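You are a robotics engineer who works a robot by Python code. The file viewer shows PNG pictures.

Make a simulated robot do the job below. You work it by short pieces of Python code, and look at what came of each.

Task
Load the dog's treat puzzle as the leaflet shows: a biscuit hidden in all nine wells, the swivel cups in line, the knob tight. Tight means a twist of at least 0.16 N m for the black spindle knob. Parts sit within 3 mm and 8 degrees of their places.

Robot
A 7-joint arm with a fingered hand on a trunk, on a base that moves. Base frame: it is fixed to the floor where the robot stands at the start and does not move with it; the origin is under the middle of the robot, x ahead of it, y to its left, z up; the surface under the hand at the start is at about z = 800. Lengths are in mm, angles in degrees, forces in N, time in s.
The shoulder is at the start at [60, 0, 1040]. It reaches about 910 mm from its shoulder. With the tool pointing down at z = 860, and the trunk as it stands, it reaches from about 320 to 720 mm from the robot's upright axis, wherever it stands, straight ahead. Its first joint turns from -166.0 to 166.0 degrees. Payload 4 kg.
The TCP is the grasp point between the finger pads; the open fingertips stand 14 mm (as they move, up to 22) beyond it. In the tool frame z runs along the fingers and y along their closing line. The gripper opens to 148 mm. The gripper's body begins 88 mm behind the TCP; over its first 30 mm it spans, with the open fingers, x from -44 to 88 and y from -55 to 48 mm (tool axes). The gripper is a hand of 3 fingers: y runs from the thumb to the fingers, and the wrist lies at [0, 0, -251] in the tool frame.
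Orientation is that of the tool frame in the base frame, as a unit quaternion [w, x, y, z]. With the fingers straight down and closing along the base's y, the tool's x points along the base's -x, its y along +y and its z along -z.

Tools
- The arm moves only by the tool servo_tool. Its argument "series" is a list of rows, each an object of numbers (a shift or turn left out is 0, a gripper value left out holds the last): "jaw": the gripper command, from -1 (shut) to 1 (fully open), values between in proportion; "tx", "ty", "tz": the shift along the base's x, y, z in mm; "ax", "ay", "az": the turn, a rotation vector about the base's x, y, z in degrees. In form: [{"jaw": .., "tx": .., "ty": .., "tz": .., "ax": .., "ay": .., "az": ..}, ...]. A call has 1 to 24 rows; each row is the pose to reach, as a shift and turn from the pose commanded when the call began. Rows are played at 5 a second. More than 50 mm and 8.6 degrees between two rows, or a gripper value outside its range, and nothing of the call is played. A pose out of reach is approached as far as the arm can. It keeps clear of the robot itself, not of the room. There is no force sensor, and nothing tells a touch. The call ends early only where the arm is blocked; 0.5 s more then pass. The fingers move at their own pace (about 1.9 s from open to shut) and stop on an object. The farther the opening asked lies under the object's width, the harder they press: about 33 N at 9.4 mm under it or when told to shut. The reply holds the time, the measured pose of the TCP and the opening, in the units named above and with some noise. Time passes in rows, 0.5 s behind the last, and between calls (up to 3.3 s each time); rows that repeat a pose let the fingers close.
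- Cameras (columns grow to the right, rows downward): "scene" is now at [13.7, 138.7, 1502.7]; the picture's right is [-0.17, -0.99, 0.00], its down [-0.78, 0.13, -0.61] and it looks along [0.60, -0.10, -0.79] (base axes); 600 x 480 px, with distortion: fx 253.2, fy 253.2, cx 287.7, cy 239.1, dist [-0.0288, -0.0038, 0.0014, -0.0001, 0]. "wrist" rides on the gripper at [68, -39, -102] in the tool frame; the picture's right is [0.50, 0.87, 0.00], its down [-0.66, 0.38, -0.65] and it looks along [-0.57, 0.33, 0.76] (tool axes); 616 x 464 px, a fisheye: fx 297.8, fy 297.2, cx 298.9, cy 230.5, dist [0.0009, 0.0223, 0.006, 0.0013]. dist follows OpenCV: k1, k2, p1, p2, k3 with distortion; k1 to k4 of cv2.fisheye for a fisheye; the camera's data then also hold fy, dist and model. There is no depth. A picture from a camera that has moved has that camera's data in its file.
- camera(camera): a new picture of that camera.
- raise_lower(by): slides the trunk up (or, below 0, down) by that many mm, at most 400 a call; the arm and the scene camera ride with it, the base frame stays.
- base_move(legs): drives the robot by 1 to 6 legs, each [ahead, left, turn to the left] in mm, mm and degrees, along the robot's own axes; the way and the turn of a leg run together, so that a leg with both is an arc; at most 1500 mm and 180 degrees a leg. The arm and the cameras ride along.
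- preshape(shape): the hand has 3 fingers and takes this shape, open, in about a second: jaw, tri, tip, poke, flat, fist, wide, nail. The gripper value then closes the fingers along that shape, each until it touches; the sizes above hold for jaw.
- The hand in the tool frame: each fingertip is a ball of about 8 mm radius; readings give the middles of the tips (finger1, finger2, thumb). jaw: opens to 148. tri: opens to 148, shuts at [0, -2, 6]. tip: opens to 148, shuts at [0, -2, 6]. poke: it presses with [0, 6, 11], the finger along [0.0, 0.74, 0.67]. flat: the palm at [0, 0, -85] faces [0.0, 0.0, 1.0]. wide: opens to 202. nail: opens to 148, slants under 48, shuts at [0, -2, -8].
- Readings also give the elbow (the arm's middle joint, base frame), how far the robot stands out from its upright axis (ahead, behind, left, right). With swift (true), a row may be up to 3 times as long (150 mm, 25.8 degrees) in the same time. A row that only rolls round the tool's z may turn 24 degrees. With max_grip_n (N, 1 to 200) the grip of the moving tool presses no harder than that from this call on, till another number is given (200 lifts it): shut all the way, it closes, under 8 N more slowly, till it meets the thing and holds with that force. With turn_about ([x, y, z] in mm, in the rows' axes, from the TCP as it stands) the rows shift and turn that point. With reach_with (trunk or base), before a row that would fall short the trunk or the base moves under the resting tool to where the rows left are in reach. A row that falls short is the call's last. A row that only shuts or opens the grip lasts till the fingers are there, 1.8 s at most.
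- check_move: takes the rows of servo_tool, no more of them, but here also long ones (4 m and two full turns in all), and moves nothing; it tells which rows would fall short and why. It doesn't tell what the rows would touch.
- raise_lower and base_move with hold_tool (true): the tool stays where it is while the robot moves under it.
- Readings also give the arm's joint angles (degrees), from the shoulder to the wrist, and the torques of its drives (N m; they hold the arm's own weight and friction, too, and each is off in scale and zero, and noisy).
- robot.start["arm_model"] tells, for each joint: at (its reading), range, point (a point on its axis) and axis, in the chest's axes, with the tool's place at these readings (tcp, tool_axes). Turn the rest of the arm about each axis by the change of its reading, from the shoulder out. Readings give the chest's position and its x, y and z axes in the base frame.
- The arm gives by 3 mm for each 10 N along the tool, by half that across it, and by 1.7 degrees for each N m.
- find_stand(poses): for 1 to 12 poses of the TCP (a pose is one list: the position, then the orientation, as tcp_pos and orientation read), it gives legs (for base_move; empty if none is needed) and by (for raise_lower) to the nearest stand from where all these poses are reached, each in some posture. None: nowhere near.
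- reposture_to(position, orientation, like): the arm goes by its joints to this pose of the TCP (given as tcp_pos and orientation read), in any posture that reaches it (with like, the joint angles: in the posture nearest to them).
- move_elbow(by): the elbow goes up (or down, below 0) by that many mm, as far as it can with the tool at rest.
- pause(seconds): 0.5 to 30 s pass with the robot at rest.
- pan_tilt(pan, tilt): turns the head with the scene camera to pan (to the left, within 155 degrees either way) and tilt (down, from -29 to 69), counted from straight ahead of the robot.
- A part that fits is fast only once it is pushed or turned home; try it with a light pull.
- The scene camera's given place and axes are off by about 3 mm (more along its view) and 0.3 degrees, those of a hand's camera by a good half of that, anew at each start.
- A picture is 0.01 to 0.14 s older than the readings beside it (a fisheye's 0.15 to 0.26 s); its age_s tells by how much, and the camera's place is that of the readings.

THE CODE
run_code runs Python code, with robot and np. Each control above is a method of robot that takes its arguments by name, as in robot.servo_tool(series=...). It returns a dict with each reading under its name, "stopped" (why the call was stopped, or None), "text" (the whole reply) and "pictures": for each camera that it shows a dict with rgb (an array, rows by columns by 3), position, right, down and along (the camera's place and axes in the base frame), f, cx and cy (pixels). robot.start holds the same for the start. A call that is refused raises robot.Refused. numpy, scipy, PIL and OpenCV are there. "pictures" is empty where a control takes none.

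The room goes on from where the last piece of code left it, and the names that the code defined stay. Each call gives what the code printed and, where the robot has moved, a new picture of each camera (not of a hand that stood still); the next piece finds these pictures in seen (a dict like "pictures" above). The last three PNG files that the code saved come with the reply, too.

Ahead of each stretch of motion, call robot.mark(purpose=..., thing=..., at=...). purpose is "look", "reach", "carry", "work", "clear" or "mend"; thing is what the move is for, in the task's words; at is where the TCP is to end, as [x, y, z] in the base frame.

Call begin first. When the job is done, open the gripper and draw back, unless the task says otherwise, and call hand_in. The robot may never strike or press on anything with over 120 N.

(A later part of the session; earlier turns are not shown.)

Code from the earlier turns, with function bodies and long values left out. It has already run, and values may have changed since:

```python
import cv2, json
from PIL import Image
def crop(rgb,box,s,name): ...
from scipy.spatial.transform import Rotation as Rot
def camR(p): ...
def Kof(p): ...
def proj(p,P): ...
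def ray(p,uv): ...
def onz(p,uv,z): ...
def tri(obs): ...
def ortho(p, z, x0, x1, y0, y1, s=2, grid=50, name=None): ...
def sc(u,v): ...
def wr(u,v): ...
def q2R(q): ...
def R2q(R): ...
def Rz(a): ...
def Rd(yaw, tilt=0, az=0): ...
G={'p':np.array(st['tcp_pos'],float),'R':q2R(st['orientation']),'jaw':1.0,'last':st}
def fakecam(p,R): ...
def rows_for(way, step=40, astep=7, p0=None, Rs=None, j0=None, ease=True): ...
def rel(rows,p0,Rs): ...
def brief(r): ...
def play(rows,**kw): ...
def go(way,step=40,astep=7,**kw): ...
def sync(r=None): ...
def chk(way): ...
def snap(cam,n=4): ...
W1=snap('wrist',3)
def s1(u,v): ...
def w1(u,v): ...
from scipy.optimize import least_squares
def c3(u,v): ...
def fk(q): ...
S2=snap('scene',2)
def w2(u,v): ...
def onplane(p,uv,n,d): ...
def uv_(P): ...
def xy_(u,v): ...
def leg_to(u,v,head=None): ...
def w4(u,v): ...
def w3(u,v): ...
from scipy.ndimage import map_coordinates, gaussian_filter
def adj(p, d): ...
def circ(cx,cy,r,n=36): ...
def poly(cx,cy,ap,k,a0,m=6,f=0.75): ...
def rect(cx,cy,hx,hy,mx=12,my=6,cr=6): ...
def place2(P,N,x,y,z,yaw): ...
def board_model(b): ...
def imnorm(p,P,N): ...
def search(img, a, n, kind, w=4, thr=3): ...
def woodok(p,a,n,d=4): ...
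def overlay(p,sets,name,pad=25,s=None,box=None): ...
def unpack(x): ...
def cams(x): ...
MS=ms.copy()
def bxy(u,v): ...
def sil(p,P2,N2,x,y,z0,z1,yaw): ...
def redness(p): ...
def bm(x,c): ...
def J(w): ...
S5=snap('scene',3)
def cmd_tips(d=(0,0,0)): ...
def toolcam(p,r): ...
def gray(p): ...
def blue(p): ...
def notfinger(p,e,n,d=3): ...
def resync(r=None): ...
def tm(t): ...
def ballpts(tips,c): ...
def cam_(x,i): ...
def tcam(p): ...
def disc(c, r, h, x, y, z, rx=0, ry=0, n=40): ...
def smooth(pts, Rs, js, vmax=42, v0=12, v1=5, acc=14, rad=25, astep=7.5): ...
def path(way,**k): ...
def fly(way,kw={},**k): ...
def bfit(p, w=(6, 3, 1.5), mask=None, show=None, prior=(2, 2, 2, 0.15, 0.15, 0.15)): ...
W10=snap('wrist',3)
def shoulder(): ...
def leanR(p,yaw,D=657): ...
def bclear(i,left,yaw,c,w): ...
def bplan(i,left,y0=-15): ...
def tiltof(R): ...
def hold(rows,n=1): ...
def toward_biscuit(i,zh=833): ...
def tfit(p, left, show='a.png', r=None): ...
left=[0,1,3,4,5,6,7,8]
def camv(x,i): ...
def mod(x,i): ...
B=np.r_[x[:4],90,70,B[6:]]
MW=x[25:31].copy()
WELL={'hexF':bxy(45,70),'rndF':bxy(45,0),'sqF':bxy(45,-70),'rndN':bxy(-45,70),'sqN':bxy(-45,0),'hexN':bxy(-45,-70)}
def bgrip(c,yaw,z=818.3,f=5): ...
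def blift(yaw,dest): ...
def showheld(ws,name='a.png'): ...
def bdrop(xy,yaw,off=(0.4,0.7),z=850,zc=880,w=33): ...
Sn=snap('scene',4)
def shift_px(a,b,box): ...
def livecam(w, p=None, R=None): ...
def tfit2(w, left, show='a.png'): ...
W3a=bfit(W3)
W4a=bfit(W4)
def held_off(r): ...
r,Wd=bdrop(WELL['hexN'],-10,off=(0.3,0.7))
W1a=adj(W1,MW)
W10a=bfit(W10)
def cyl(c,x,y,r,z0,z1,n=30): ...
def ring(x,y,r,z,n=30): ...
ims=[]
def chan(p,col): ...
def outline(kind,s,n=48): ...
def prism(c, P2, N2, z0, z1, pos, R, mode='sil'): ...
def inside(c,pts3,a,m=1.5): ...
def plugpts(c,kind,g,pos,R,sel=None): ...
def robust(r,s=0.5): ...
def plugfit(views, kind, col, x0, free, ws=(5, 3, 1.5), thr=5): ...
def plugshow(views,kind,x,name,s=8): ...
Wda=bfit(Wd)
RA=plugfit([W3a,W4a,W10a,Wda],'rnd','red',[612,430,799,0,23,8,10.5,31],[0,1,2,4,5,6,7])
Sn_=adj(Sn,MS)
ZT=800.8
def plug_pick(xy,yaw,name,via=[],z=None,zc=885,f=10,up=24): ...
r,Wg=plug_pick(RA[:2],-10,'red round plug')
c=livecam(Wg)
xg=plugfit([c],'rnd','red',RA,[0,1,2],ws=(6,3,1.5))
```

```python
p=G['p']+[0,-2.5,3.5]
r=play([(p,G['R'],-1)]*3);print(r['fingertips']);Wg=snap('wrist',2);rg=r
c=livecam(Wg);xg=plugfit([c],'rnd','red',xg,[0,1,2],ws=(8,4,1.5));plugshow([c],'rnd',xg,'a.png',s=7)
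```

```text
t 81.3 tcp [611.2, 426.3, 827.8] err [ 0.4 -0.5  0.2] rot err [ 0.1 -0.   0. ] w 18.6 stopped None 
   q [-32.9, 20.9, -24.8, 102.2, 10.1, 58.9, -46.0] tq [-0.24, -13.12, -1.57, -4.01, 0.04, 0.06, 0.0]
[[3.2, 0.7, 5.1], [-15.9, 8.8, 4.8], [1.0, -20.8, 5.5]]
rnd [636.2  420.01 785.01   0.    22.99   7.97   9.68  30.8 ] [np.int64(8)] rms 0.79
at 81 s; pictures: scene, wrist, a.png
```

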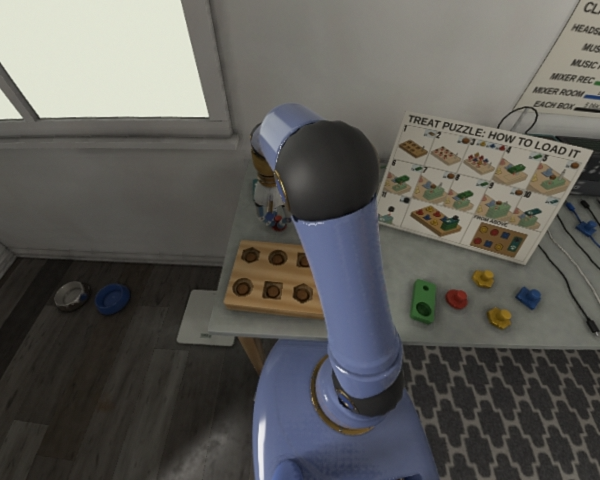

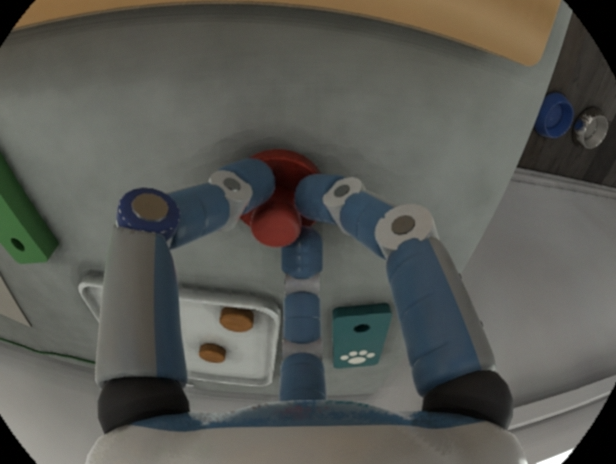

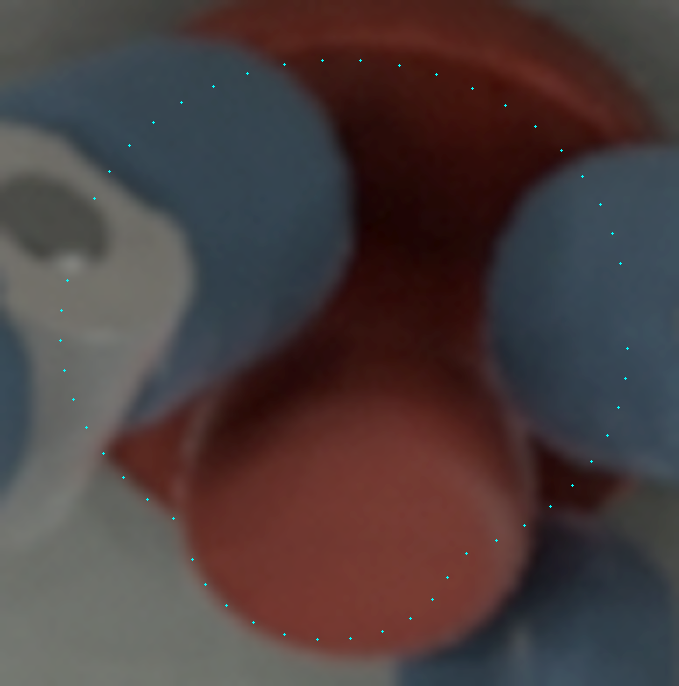

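```python
x0=RA.copy();x0[:3]=G['p']+G['R'].apply([-8,-6,24.5])
xg=plugfit([c],'rnd','red',x0,[0,1,2],ws=(8,4,1.5));print(xg[:3]-G['p'])
robot.mark(purpose='mend',thing='red round plug',at=[*xg[:2],827.5])
p=G['p'].copy();e=np.r_[xg[:2],827.6]
r=play([(p,G['R'],J(40)),((p+e)/2,G['R'],J(40)),(e,G['R'],J(40))]);print(r['fingertips']);Wg=snap('wrist',2)
c=livecam(Wg);xg=plugfit([c],'rnd','red',xg,[0,1,2],ws=(8,4,1.5));plugshow([c],'rnd',xg,'a.png',s=7);print(xg[:3]-G['p'])
```

```text
rnd [619.48 418.12 803.98   0.    22.99   7.97   9.68  30.8 ] [np.int64(24)] rms 0.59
[  8.66  -8.66 -23.62]
t 82.6 tcp [619.3, 417.3, 827.6] err [-0.2 -0.8  0. ] rot err [ 0.1 -0.   0. ] w 38.8 stopped None 
   q [-31.4, 21.0, -25.0, 102.1, 10.3, 59.0, -47.8] tq [-0.22, -13.32, -1.74, -4.05, 0.03, 0.02, 0.04]
[[23.4, 13.8, 5.7], [-24.4, 13.6, 5.8], [0.0, -27.0, 6.4]]
rnd [621.66 420.19 796.4    0.    22.99   7.97   9.68  30.8 ] [np.int64(6)] rms 1.04
[  2.18   2.07 -31.2 ]
at 83 s; pictures: scene, wrist, a.png
```

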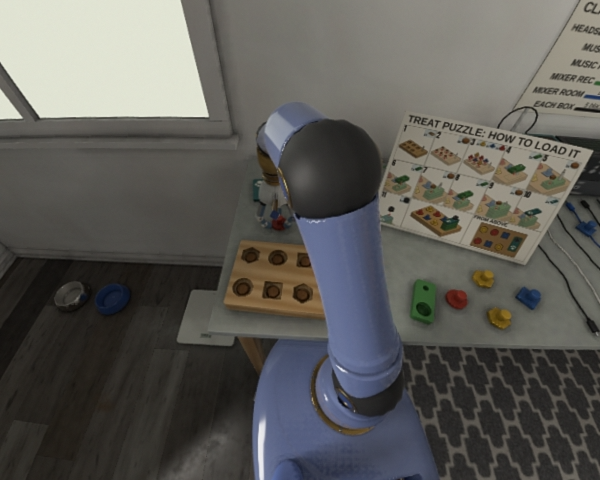

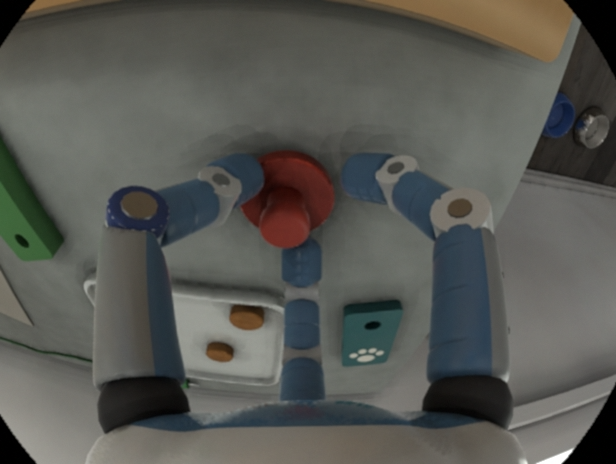

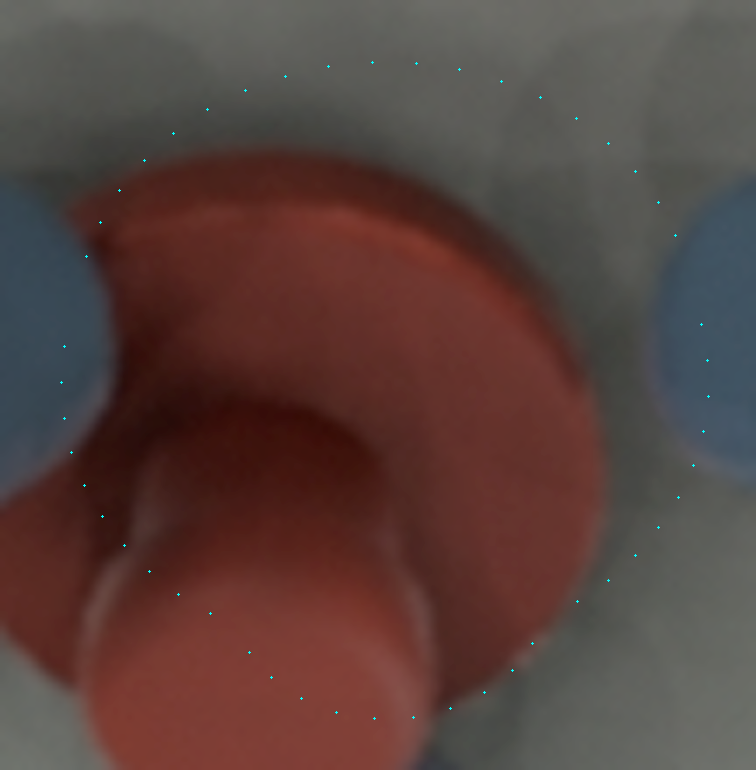

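```python
def pluginit(c,kind,col,x0,rng=12,yaws=(0,),st=1.5):
    best=None;im=cv2.GaussianBlur(chan(c,col),(0,0),1.5)
    for yw in yaws:
        x=np.array(x0,float);x[3]+=yw;P,N,sel=plugpts(c,kind,x[4:],x[:3],Rz(x[3]));a,n=imnorm(c,P,N)
        for dx in np.arange(-rng,rng+.1,st):
            for dy in np.arange(-rng,rng+.1,st):
                a=proj(c,P+[dx,dy,0]);i=a-2*n;o=a+2*n
                s=np.clip(map_coordinates(im,[i[:,1],i[:,0]],order=1)-map_coordinates(im,[o[:,1],o[:,0]],order=1),0,40).sum()
                if best is None or s>best[0]:best=(s,x+np.r_[dx,dy,np.zeros(6)])
    return best[1]
x0=RA.copy();x0[:3]=[*G['p'][:2],803.5]
xg=plugfit([c],'rnd','red',pluginit(c,'rnd','red',x0),[0,1,2],ws=(4,2,1.5));plugshow([c],'rnd',xg,'a.png',s=7);print(xg[:3]-G['p'])
```

```text
rnd [627.39 413.6  804.09   0.    22.99   7.97   9.68  30.8 ] [np.int64(35)] rms 0.63
[  7.91  -4.52 -23.51]
at 83 s; pictures: a.png
```

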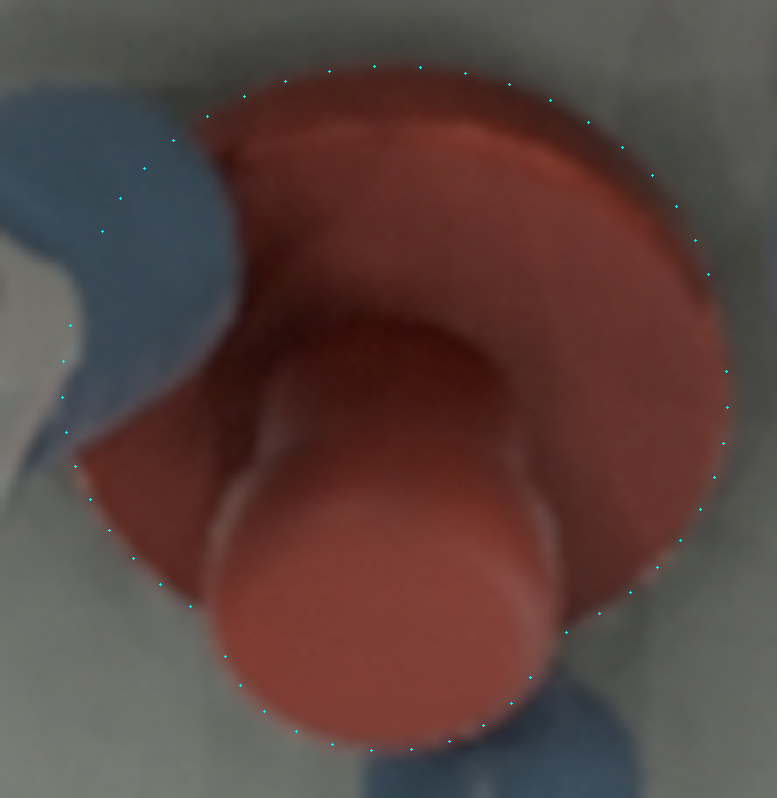

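```python
p=G['p'].copy();e=np.r_[xg[:2],830.]
r=play([(p+[0,0,3],G['R'],J(40)),((p+e)/2+[0,0,2],G['R'],J(40)),(e,G['R'],J(40)),(e,G['R'],J(40))]);Wg=snap('wrist',2)
c=livecam(Wg);xg=plugfit([c],'rnd','red',pluginit(c,'rnd','red',xg),[0,1,2],ws=(4,2,1.5));print(xg[:3]-G['p'])
if np.linalg.norm(xg[:2]-G['p'][:2])<2.5:
    r=play([(G['p'],G['R'],-1)],max_grip_n=10);print(r['fingertips']);Wg=snap('wrist',2);rg=r
    c=livecam(Wg);xg=plugfit([c],'rnd','red',pluginit(c,'rnd','red',xg,6),[0,1,2],ws=(4,2,1.5));print(xg[:3]-G['p'])
plugshow([c],'rnd',xg,'a.png',s=7)
```

```text
t 83.6 tcp [628.2, 413.0, 830.1] err [ 0.8 -0.6  0.1] rot err [0. 0. 0.] w 38.8 stopped None 
   q [-30.2, 21.5, -25.1, 101.0, 10.4, 59.8, -49.0] tq [-0.35, -13.7, -1.53, -4.13, 0.04, -0.04, 0.02]
rnd [626.04 414.8  803.68   0.    22.99   7.97   9.68  30.8 ] [np.int64(39)] rms 0.63
[ -1.35   1.2  -26.32]
t 84.9 tcp [628.1, 413.2, 830.1] err [ 0.7 -0.4  0.1] rot err [ 0.1 -0.   0. ] w 18.3 stopped None 
   q [-30.2, 21.5, -25.1, 101.0, 10.4, 59.7, -48.9] tq [0.03, -13.33, -1.64, -3.97, 0.07, 0.1, -0.04]
[[12.9, 7.2, 5.1], [-14.2, 7.5, 5.1], [-0.1, -15.1, 4.6]]
rnd [628.83 414.85 804.37   0.    22.99   7.97   9.68  30.8 ] [np.int64(24)] rms 0.53
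[  1.45   1.25 -25.63]
at 85 s; pictures: scene, wrist, a.png
```

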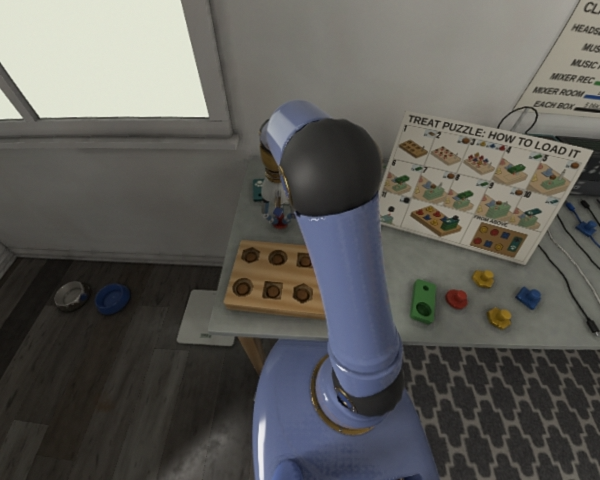

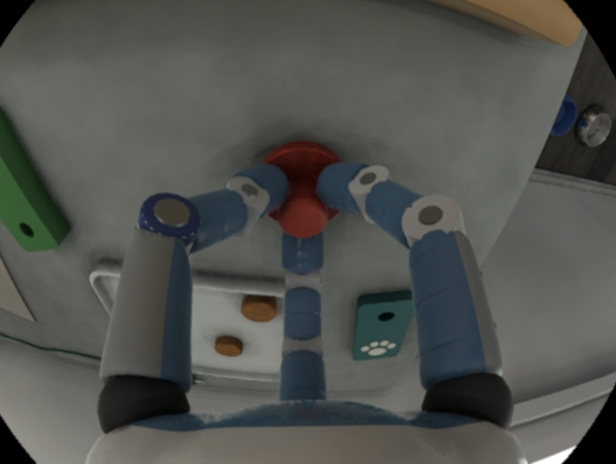

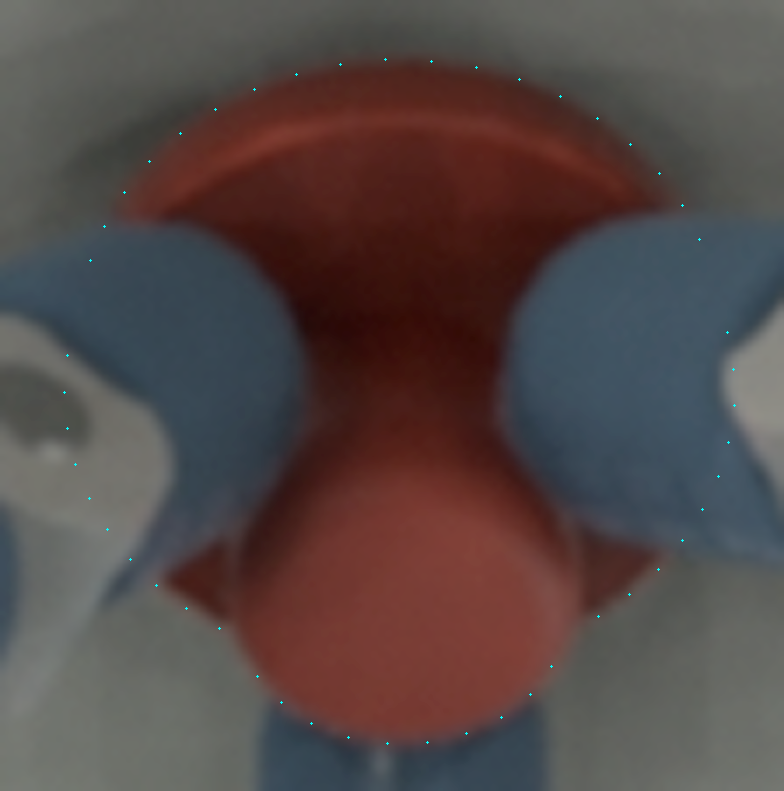

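```python
GEO={'rnd':[23,8,9.7,30.8]}
def plug_carry(well,R,name,off=(0,0),via=[],z=865,zc=890):
    q=np.r_[WELL[well],z]-R.apply([off[0],off[1],0]);robot.mark(purpose='carry',thing=name,at=[q[0],q[1],853]);p=G['p'].copy()
    way=[(np.r_[p[:2],zc],G['R'])]+via;d=q[:2]-np.array(way[-1][0])[:2];d/=np.linalg.norm(d)
    way+=[(np.r_[q[:2]-d*8,zc],R),(q,R)]
    return play(hold(path(way,rad=20,v0=8,v1=2,acc=11),1))
def plug_measure(kind,col,well,yawp=0,free=[0,1,2],mask=None,name='a.png'):
    w=snap('wrist',3);c=bfit(w,mask=mask)
    x0=np.r_[G['p']+[0,0,-26.5],yawp,GEO[kind]];x0=pluginit(c,kind,col,x0,5,st=1)
    x=plugfit([c],kind,col,x0,free,ws=(4,2,1.5));d=np.r_[x[:2]-WELL[well],x[2]-B[2]];print('plug off well',d,'yaw off',x[3]-B[3])
    s={'rnd':B[6],'sq':B[7],'hex':B[8]}[kind]
    overlay(c,[(plugpts(c,kind,x[4:],x[:3],Rz(x[3]))[0],(0,255,255)),(place2(*outline(kind,s),*WELL[well],B[2],B[3])[0],(255,255,0))],name,pad=20,s=6)
    return x,d,c
r=plug_carry('rndF',Rd(-10),'red round plug',off=(-0.7,0.3));print(r['fingertips'])
x,d,c=plug_measure('rnd','red','rndF')
```

```text
t 87.0 tcp [495.1, 368.8, 864.1] err [-0.2 -0.6 -0.9] rot err [ 0.1 -0.1  0. ] w 18.3 stopped None 
   q [-39.8, -2.6, -20.0, 123.1, -1.1, 59.2, -29.9] tq [-0.14, -7.66, -0.24, -4.37, 0.11, 0.17, -0.03]
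[[10.7, 5.6, 5.4], [-14.2, 7.5, 5.1], [-0.6, -14.0, 4.6]]
board fit n 139 med 0.3 shift [-0.02  0.2   1.8 ] turn [-0.05 -0.17  0.03]
rnd [497.8  370.25 846.77   0.    23.     8.     9.7   30.8 ] [np.int64(20)] rms 0.55
plug off well [ 1.73  0.67 12.36] yaw off -13.659361435726233
at 87 s; pictures: scene, wrist, a.png
```

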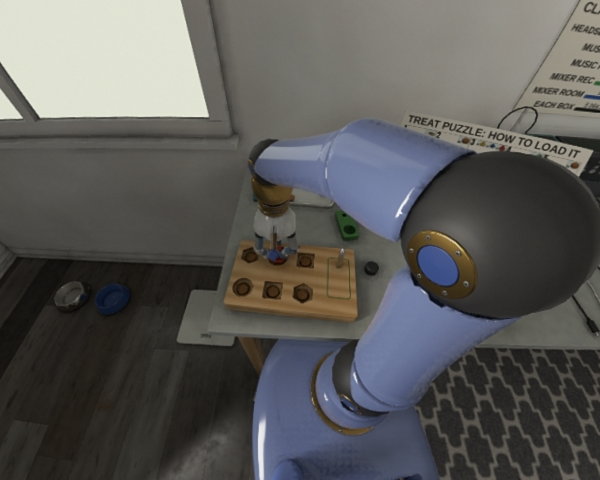

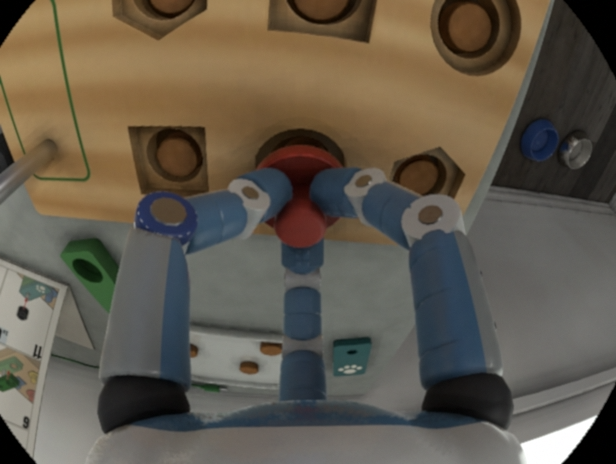

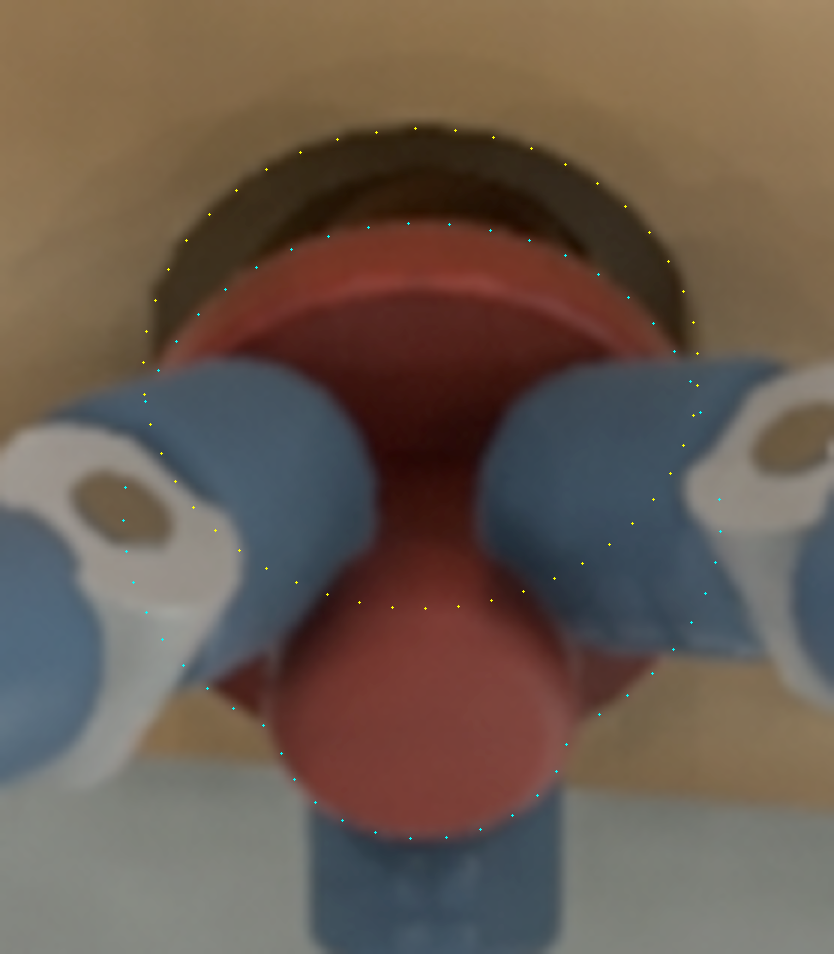

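```python
def PR(x): return Rot.from_rotvec(np.radians([x[8],x[9],0]))*Rz(x[3])
def plugpts2(c,kind,x,sel=None):
    s,h,rp,H=x[4:8];R=PR(x);pos=x[:3]
    T,Bm,N,f=prism(c,*outline(kind,s,96),0,h,pos,R);T2,B2,N2,f2=prism(c,*circ(0,0,rp,40),h,H,pos,R)
    if sel is None:
        P=np.where(f[:,None],Bm,T);k1=~inside(c,np.vstack([T2,B2]),proj(c,P),3);k2=(~f2)&~inside(c,np.vstack([T,Bm]),proj(c,T2),-0.5);sel=(f,k1,k2)
    f,k1,k2=sel
    return np.vstack([np.where(f[:,None],Bm,T)[k1],T2[k2]]),np.vstack([N[k1],N2[k2]]),sel
def iscol(p,q,col):
    c=np.stack([map_coordinates(p['rgb'][...,k].astype(float),[q[:,1],q[:,0]],order=1) for k in range(3)],1)+1
    if col=='red':return (c[:,0]>1.75*c[:,1])
    if col=='yellow':return (c[:,1]>2.1*c[:,2])&(c[:,0]<1.45*c[:,1])
    if col=='blue':return (c[:,2]>2.0*c[:,0])
    if col=='green':return (c[:,1]>1.3*c[:,0])&(c[:,1]>1.3*c[:,2])
    if col=='teal':return (c[:,1]>1.35*c[:,0])&(c[:,2]<1.17*c[:,1])
def csearch(p,a,n,col,w,d=2.5):
    # edge = half-way point between the colour just inside and just outside
    img=p['rgb'].astype(float);s=np.arange(-w-d,w+d+.01,0.25);xy=a[:,None,:]+n[:,None,:]*s[None,:,None]
    v=np.stack([map_coordinates(img[...,k],[xy[...,1],xy[...,0]],order=1,mode='nearest') for k in range(3)],2)
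    m=iscol(p,xy.reshape(-1,2),col).reshape(len(a),-1);k=int(d/.25);e=a.copy();ok=np.zeros(len(a),bool)
    for i in range(len(a)):
        tr=np.where(m[i,:-1]&~m[i,1:])[0];tr=tr[(tr>=k)&(tr<len(s)-k-1)]
        if not len(tr):continue
        j=tr[np.abs(s[tr]).argmin()];good=True
        for it in range(2):
            ci,co=v[i,max(j-k,0)],v[i,min(j+k,len(s)-1)];dv=co-ci
            if np.linalg.norm(dv)<14:good=False;break
            lo=max(j-k,0);t=(v[i,lo:j+k+1]-ci)@dv/(dv@dv);jj=np.where((t[:-1]<.5)&(t[1:]>=.5))[0]
            if not len(jj):good=False;break
            jj=jj[np.abs(jj+lo-j).argmin()];o=s[lo+jj]+.25*(.5-t[jj])/(t[jj+1]-t[jj]);j=lo+jj
        if good and m[i,max(j-k,0)]: e[i]=a[i]+n[i]*o;ok[i]=True
    return e,ok
def plugfit2(views,kind,col,x0,free,ws=(4,2,1.5),prior=None,quiet=False):
    x=np.r_[x0,np.zeros(10-len(x0))].astype(float);xs=x.copy()
    for w in ws:
        obs=[]
        for c in views:
            P,N,sel=plugpts2(c,kind,x);a,n=imnorm(c,P,N);e,ok=csearch(c,a,n,col,w)
            nf=notfinger(c,e+n*3,n,0) if col!='blue' else np.ones(len(e),bool);nf[sel[1].sum():]=True;obs.append((e,n,ok&nf,sel))
        def res(y):
            z=x.copy();z[free]=y
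            r=robust(np.concatenate([(((proj(c,plugpts2(c,kind,z,sel)[0])-e)*n).sum(1))[ok] for c,(e,n,ok,sel) in zip(views,obs)]),0.4)
            return r if prior is None else np.r_[r,[(z[k]-m)/s for k,(m,s) in prior.items()]]
        s=least_squares(res,x[free]);x[free]=s.x
    sd=np.sqrt(np.diag(np.linalg.pinv(s.jac.T@s.jac)))
    if not quiet:print(kind,x,[int(o[2].sum()) for o in obs],'rms',np.sqrt(np.mean(s.fun**2)).round(2),'sd',sd)
    G['obs']=obs;return x
def plugshow2(c,kind,x,name,extra=[],s=7):
    R=PR(x);T=R.apply(np.c_[outline(kind,x[4],60)[0],np.full(len(outline(kind,x[4],60)[0]),x[5])])+x[:3]
    return overlay(c,[(T,(0,255,0)),(plugpts2(c,kind,x)[0],(0,255,255))]+extra,name,pad=12,s=s)
ch=c
RA2=plugfit2([W3a,W4a,W10a,Wda],'rnd','red',RA,[0,1,2,4,5,6,7])
cg=livecam(Wg,rg['tcp_pos'],q2R(rg['orientation']));xx=plugfit2([cg],'rnd','red',np.r_[xg[:4],RA2[4:8]],[0,1,2,8,9]);plugshow2(cg,'rnd',xx,'a.png')
x2=plugfit2([ch],'rnd','red',np.r_[x[:4],RA2[4:8]],[0,1,2,8,9]);plugshow2(ch,'rnd',x2,'b.png');print(x2[:2]-WELL['rndF'])
```

```text
rnd [610.77 429.31 800.82   0.    23.27   8.42   9.71  31.51   0.     0.  ] [95, 92, 97, 81] rms 0.45 sd [0.1  0.05 0.12 0.06 0.17 0.14 0.17]
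rnd [630.73 415.05 801.65   0.    23.27   8.42   9.71  31.51  -0.34   1.11] [53] rms 0.53 sd [0.1  0.08 0.17 0.25 0.27]
rnd [498.49 370.47 844.92   0.    23.27   8.42   9.71  31.51  -0.14   0.88] [42] rms 0.69 sd [0.12 0.08 0.18 0.24 0.28]
[2.41 0.88]
at 87 s; pictures: a.png, b.png
```

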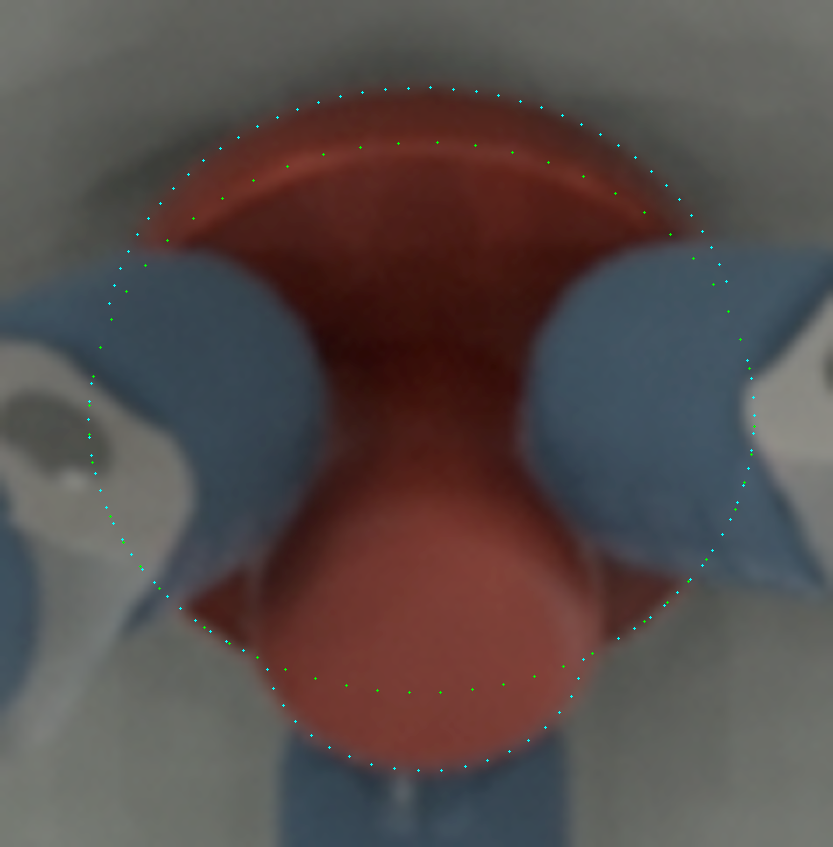

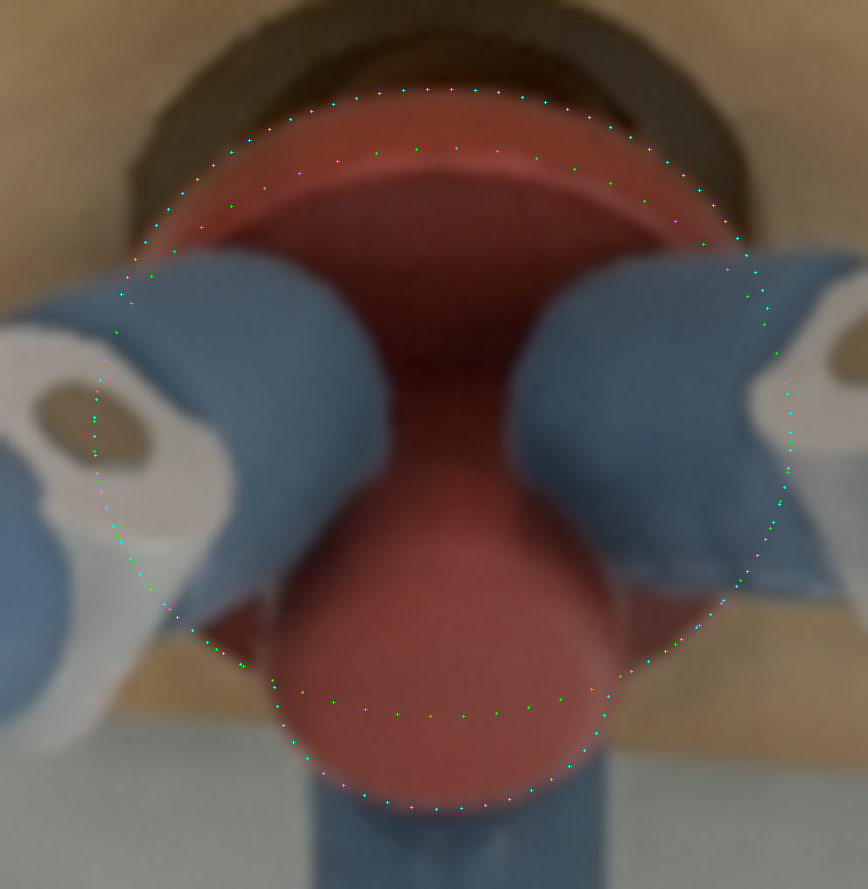

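```python
GEO['rnd']=[23.1,8.2,9.7,31.2]
def plug_measure(kind,col,well,yawp=0,free=[0,1,2,8,9],mask=None,name='a.png',dz=-20.5,init=True,prior=None):
    w=snap('wrist',3);c=bfit(w,mask=mask);lag=c['position']-livecam(w)['position']
    x0=np.r_[G['p']+lag+[0,0,dz],yawp,GEO[kind]]
    if init:x0=pluginit(c,kind,col,x0,5,st=1)
    x=plugfit2([c],kind,col,x0,free,prior=prior);d=np.r_[x[:2]-WELL[well],x[2]-B[2]];print('plug off well',d,'yaw off',round(x[3]-B[3],2),'hand off commanded',lag)
    s={'rnd':B[6],'sq':B[7],'hex':B[8]}[kind]
    plugshow2(c,kind,x,name,[(place2(*outline(kind,s),*WELL[well],B[2],B[3])[0],(255,255,0))],s=6)
    return x,d,c,lag
p=G['p']+[-2.0,-0.55,-6.5]
r=play([(p+[0,0,2],G['R'],-1),(p,G['R'],-1),(p,G['R'],-1)])
x,d,c,lag=plug_measure('rnd','red','rndF')
```

```text
t 87.7 tcp [493.2, 369.0, 858.7] err [-0.1  0.1  0.2] rot err [0. 0. 0.] w 18.3 stopped None 
   q [-39.8, -2.3, -19.9, 124.1, -0.9, 58.0, -29.9] tq [-0.23, -7.52, -0.52, -4.0, 0.08, 0.06, -0.03]
board fit n 137 med 0.32 shift [-1.81 -0.41  1.83] turn [ 0.06 -0.16 -0.  ]
rnd [491.69 368.08 842.3    0.    23.1    8.2    9.7   31.2   -0.95   0.14] [39] rms 0.62 sd [0.11 0.12 0.17 0.31 0.31]
plug off well [-4.38 -1.51  7.88] yaw off -13.66 hand off commanded [-0.92  0.04  0.63]
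at 88 s; pictures: scene, wrist, a.png
```

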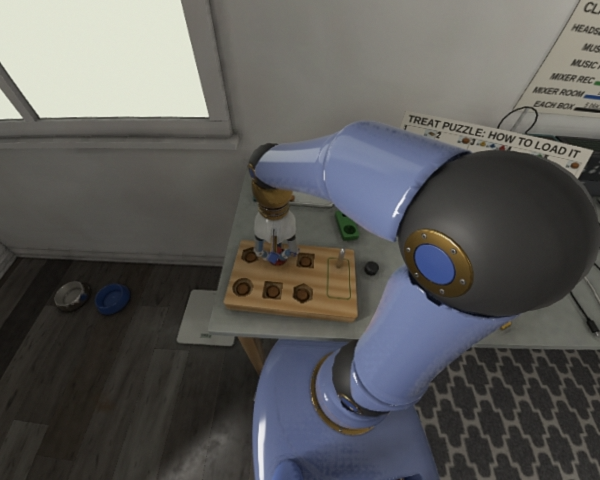

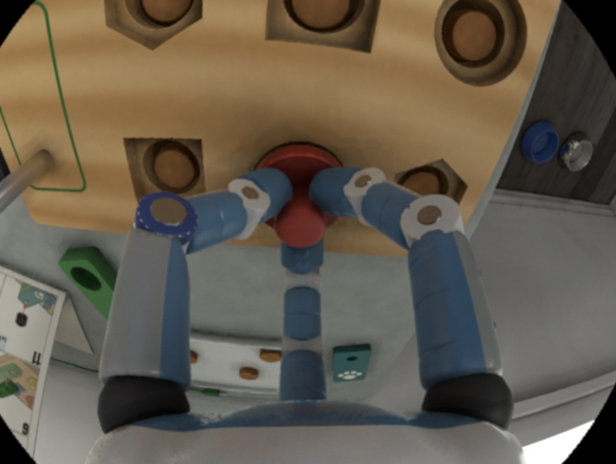

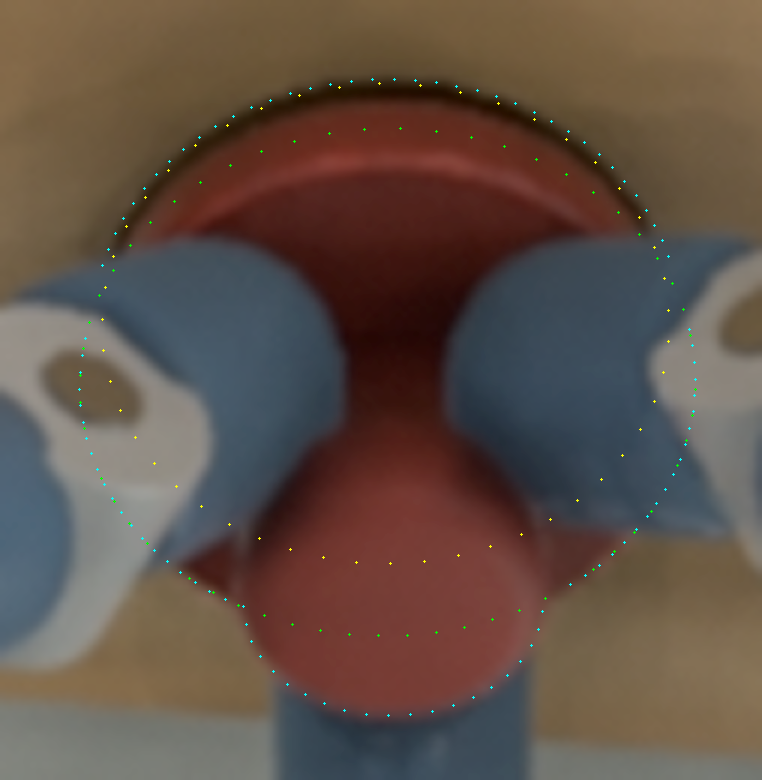

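```python
def carry_over(x,c0,c1):
    T=camR(c1)@camR(c0).T;y=x.copy();y[:3]=c1['position']+T@(x[:3]-c0['position'])
    R=Rot.from_matrix(T)*PR(x);z=R.apply([0,0,1]);ax=np.cross([0,0,1],z);rv=ax/np.maximum(np.linalg.norm(ax),1e-9)*np.arcsin(np.linalg.norm(ax))
    y[8:10]=np.degrees(rv[:2]);y[3]=np.degrees((Rot.from_rotvec(rv).inv()*R).as_rotvec()[2]);return y
# recess sizes from close views
Vc=[W10a,Wda,ch,c];sz=B[6:13].copy();dd=np.zeros((4,6))
for it in range(2):
    P,N,kind=board_model(np.r_[B[:6],sz]);obs=[]
    for cc,d_ in zip(Vc,dd):
        cc=adj(cc,d_);a,n=imnorm(cc,P,N);e,ok=search(cc['rgb'][...,0].astype(float),a,n,kind,2,4);obs.append((e,n,ok&woodok(cc,e,n,3)&notfinger(cc,e,n)))
    s=least_squares(lambda y:np.r_[robust(np.concatenate([(((proj(adj(cc,d_),board_model(np.r_[B[:6],y[:7]])[0])-e)*n).sum(1))[ok] for cc,d_,(e,n,ok) in zip(Vc,y[7:].reshape(4,6),obs)])),y[7:]/np.tile([2,2,2,.1,.1,.1],4)],np.r_[sz,dd.ravel()]);sz=s.x[:7];dd=s.x[7:].reshape(4,6)
print(B[6:13],sz,dd,np.sqrt(np.mean(s.fun**2)),sep='\n');B[6:13]=sz
c=bfit(snap('wrist',3))
xh=plugfit2([ch],'rnd','red',np.r_[x2[:4],GEO['rnd']],[0,1,2,8,9]);x=carry_over(xh,ch,c);print(x[:2]-WELL['rndF'],x[2]-B[2],c['position']-livecam(c)['position'])
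_=plugshow2(c,'rnd',x,'a.png',[(ring(*WELL['rndF'],B[6],B[2],60),(255,255,0))])
```

```text
[  23.79   21.36   22.25    4.69 -151.31   53.31   25.8 ]
[  24.03   21.5    22.57    4.77 -151.44   53.33   25.79]
[[ 0.23 -0.13  0.38 -0.01 -0.13 -0.02]
 [-0.11 -0.11 -0.21 -0.03  0.01 -0.01]
 [ 0.02  0.23  0.01  0.06  0.   -0.01]
 [ 0.    0.26  0.03  0.08  0.01 -0.01]]
0.35609670971678575
board fit n 137 med 0.09 shift [-1.42 -0.24  2.01] turn [-0.01 -0.01  0.  ]
rnd [497.94 370.27 845.93   0.    23.1    8.2    9.7   31.2   -0.06   0.63] [42] rms 0.7 sd [0.12 0.08 0.18 0.24 0.28]
[-1.69 -0.13] 4.9287735599045845 [-0.54  0.21  0.81]
at 88 s; pictures: a.png
```

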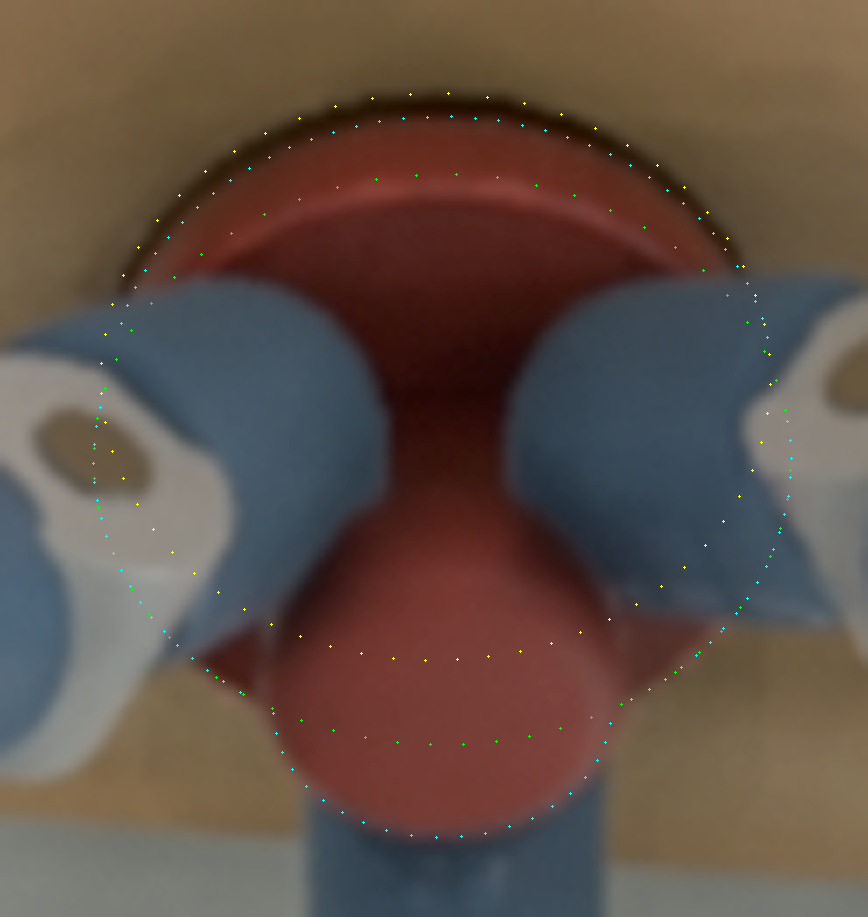

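```python
p=G['p']+[1.6,0.15,0]
r=play([(p-[0,0,2],G['R'],-1),(p-[0,0,3.5],G['R'],-1),(p-[0,0,6],G['R'],-1),(p-[0,0,8],G['R'],-1),(p-[0,0,8],G['R'],-1)]);print(r['fingertips'])
c=bfit(snap('wrist',3));x=carry_over(xh,ch,c);print(x[:2]-WELL['rndF'],x[2]-B[2],c['position']-livecam(c)['position'])
_=plugshow2(c,'rnd',x,'a.png',[(ring(*WELL['rndF'],B[6],B[2],60),(255,255,0))])
```

```text
t 88.8 tcp [494.6, 367.7, 852.9] err [-0.3 -1.3  2.4] rot err [ 0.1 -0.2  0. ] w 19.3 stopped None 
   q [-39.7, -1.9, -19.9, 124.6, -0.8, 57.0, -30.0] tq [0.56, -5.26, -0.96, -3.47, -0.54, -1.24, 0.02]
[[11.8, 5.0, 5.3], [-12.1, 7.2, 3.4], [-0.1, -14.7, 5.0]]
board fit n 129 med 0.09 shift [ 0.13 -0.2   0.12] turn [ 0.02 -0.03  0.03]
[-0.98 -0.37] -0.3586140353550036 [-1.68 -0.39  3.33]
at 89 s; pictures: scene, wrist, a.png
```

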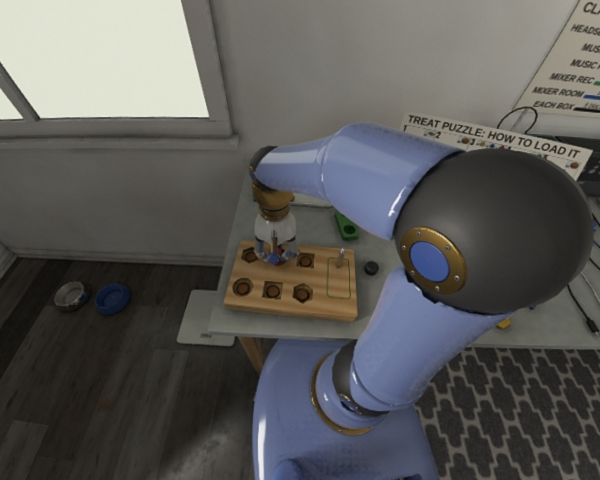

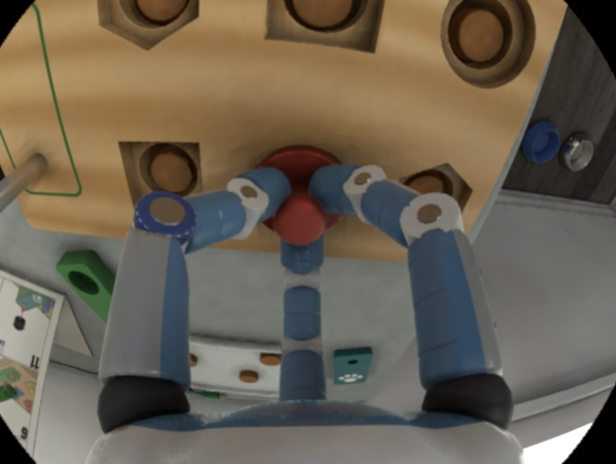

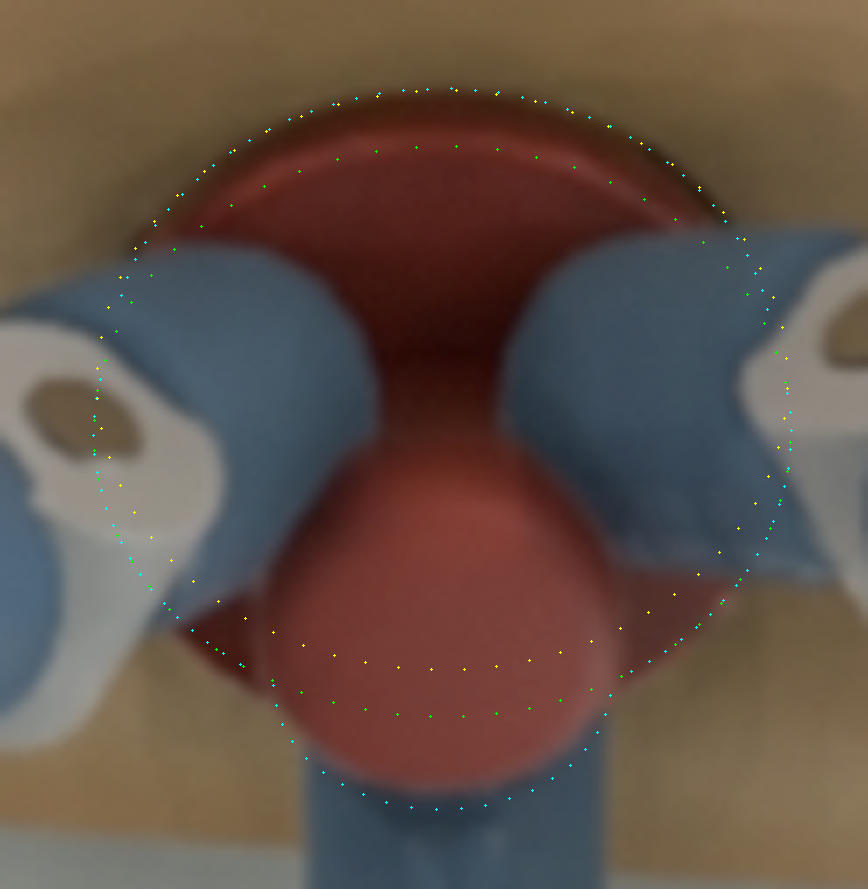

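```python
cstuck=c
fw=np.array([np.cos(np.radians(20)),np.sin(np.radians(20)),0])
p=G['p']-fw*1.6
r=play([(p+[0,0,1.5]+fw*.8,G['R'],-1),(p+[0,0,1],G['R'],-1),(p,G['R'],-1),(p,G['R'],-1)]);print(r['fingertips'])
c=bfit(snap('wrist',3));x=carry_over(xh,ch,c);print(x[:2]-WELL['rndF'],x[2]-B[2],c['position']-livecam(c)['position'])
_=plugshow2(c,'rnd',x,'a.png',[(ring(*WELL['rndF'],B[6],B[2],60),(255,255,0))])
```

```text
t 89.7 tcp [493.4, 369.6, 854.0] err [-0.   1.1  3.5] rot err [ 0.2 -0.4  0. ] w 19.3 stopped None 
   q [-39.7, -2.1, -19.7, 124.9, -1.1, 56.8, -29.7] tq [0.16, -5.02, -0.75, -2.76, -0.24, -0.19, 0.07]
[[11.8, 5.0, 5.3], [-13.0, 6.3, 3.5], [-0.1, -14.7, 5.0]]
board fit n 127 med 0.1 shift [-0.67  0.54 -0.33] turn [ 0.08 -0.03 -0.05]
[-1.75 -0.56] -1.3424094408006795 [-1.17 -0.11  2.19]
at 90 s; pictures: scene, wrist, a.png
```

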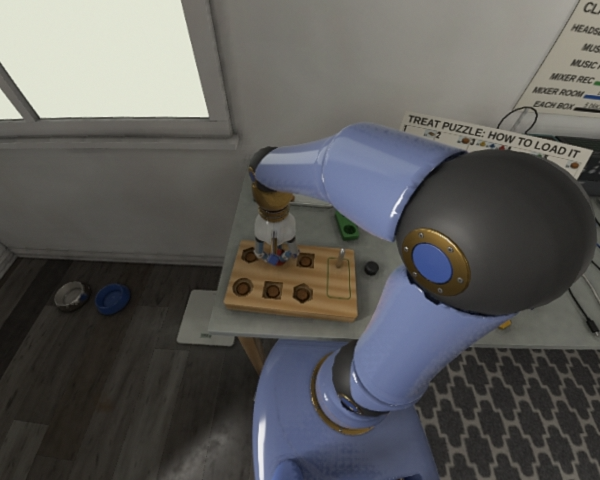

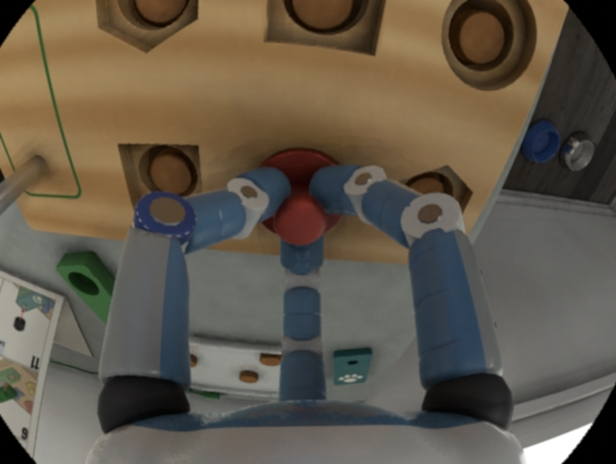

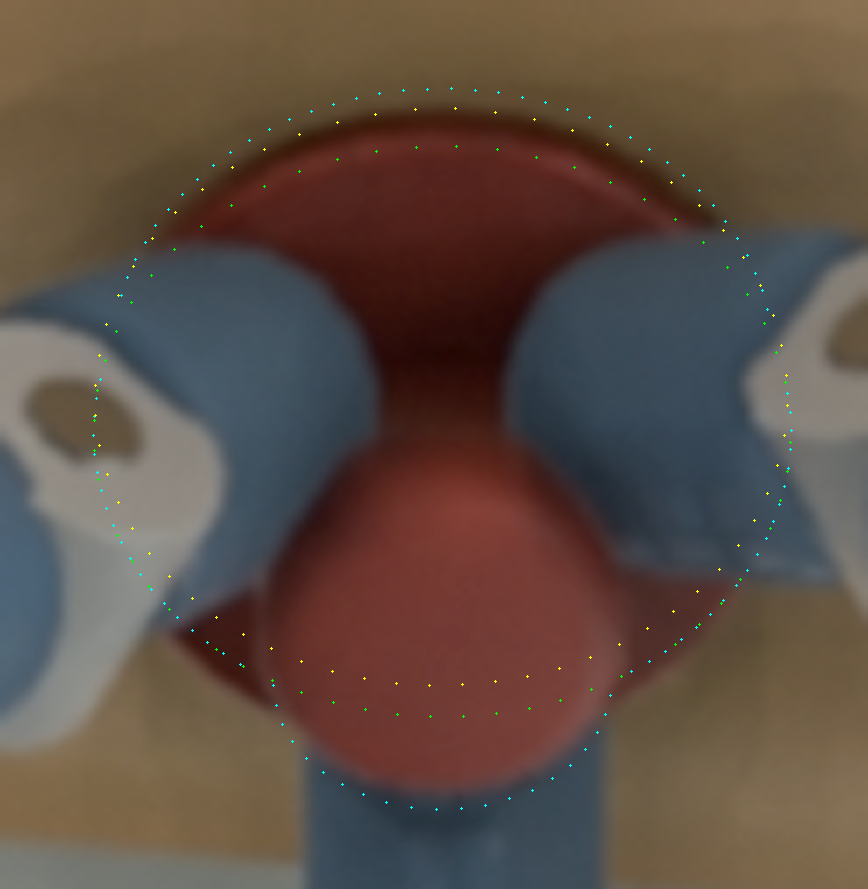

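```python
def plugtop(c,kind,x,sel=None):
    s,h,rp,H=x[4:8];R=PR(x);pos=x[:3]
    T,Bm,N,f=prism(c,*outline(kind,s,96),0,h,pos,R);T2,B2,N2,f2=prism(c,*circ(0,0,rp,40),h,H,pos,R)
    if sel is None:
        k1=~inside(c,np.vstack([T2,B2]),proj(c,T),3);k2=(~f2)&~inside(c,T,proj(c,T2),-0.5);sel=(f,k1,k2)
    f,k1,k2=sel
    return np.vstack([T[k1],T2[k2]]),np.vstack([N[k1],N2[k2]]),sel
def topfit(c,kind,col,x0,free=[0,1,2,8,9],ws=(5,3,2)):
    x=x0.copy()
    for w in ws:
        P,N,sel=plugtop(c,kind,x);a,n=imnorm(c,P,N);e,ok=csearch(c,a,n,col,w);near=np.r_[sel[0][sel[1]],np.zeros(sel[2].sum(),bool)]
        e2,ok2=search(gray(c),a,n,2,w,4);e[near]=e2[near];ok[near]=(ok2&iscol(c,e2-n*2.5,col))[near]
        nf=notfinger(c,e+n*3,n,0) if col!='blue' else np.ones(len(e),bool);nf[sel[1].sum():]=True;ok&=nf
        def res(y):
            z=x.copy();z[free]=y;return robust((((proj(c,plugtop(c,kind,z,sel)[0])-e)*n).sum(1))[ok],0.4)
        s=least_squares(res,x[free]);x[free]=s.x
    print(x,ok.sum(),np.sqrt(np.mean(s.fun**2)).round(2));return x
xt=topfit(c,'rnd','red',x);print(xt[:2]-WELL['rndF'],xt[2]-B[2])
Bm=PR(xt).apply(np.c_[circ(0,0,23,12)[0],np.zeros(12)])+xt[:3]
print(np.c_[np.arange(12)*30,np.linalg.norm(Bm[:,:2]-WELL['rndF'],axis=1),Bm[:,2]-B[2]])
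_=plugshow2(c,'rnd',xt,'a.png',[(ring(*WELL['rndF'],B[6],B[2],60),(255,255,0))])
crop(snap('scene',3)['rgb'],(250,225,305,280),14,'b.png')
```

```text
[495.68 368.91 833.19  -0.01  23.1    8.2    9.7   31.2    1.18  -6.04] 48 0.56
[-0.4  -0.67] -1.228447349812427
[[  0.    22.49   1.19]
 [ 30.    22.21   1.1 ]
 [ 60.    22.16   0.39]
 [ 90.    22.33  -0.76]
 [120.    22.61  -2.03]
 [150.    22.94  -3.09]
 [180.    23.28  -3.65]
 [210.    23.56  -3.56]
 [240.    23.72  -2.85]
 [270.    23.67  -1.7 ]
 [300.    23.38  -0.43]
 [330.    22.93   0.63]]
at 90 s; pictures: a.png, b.png
```

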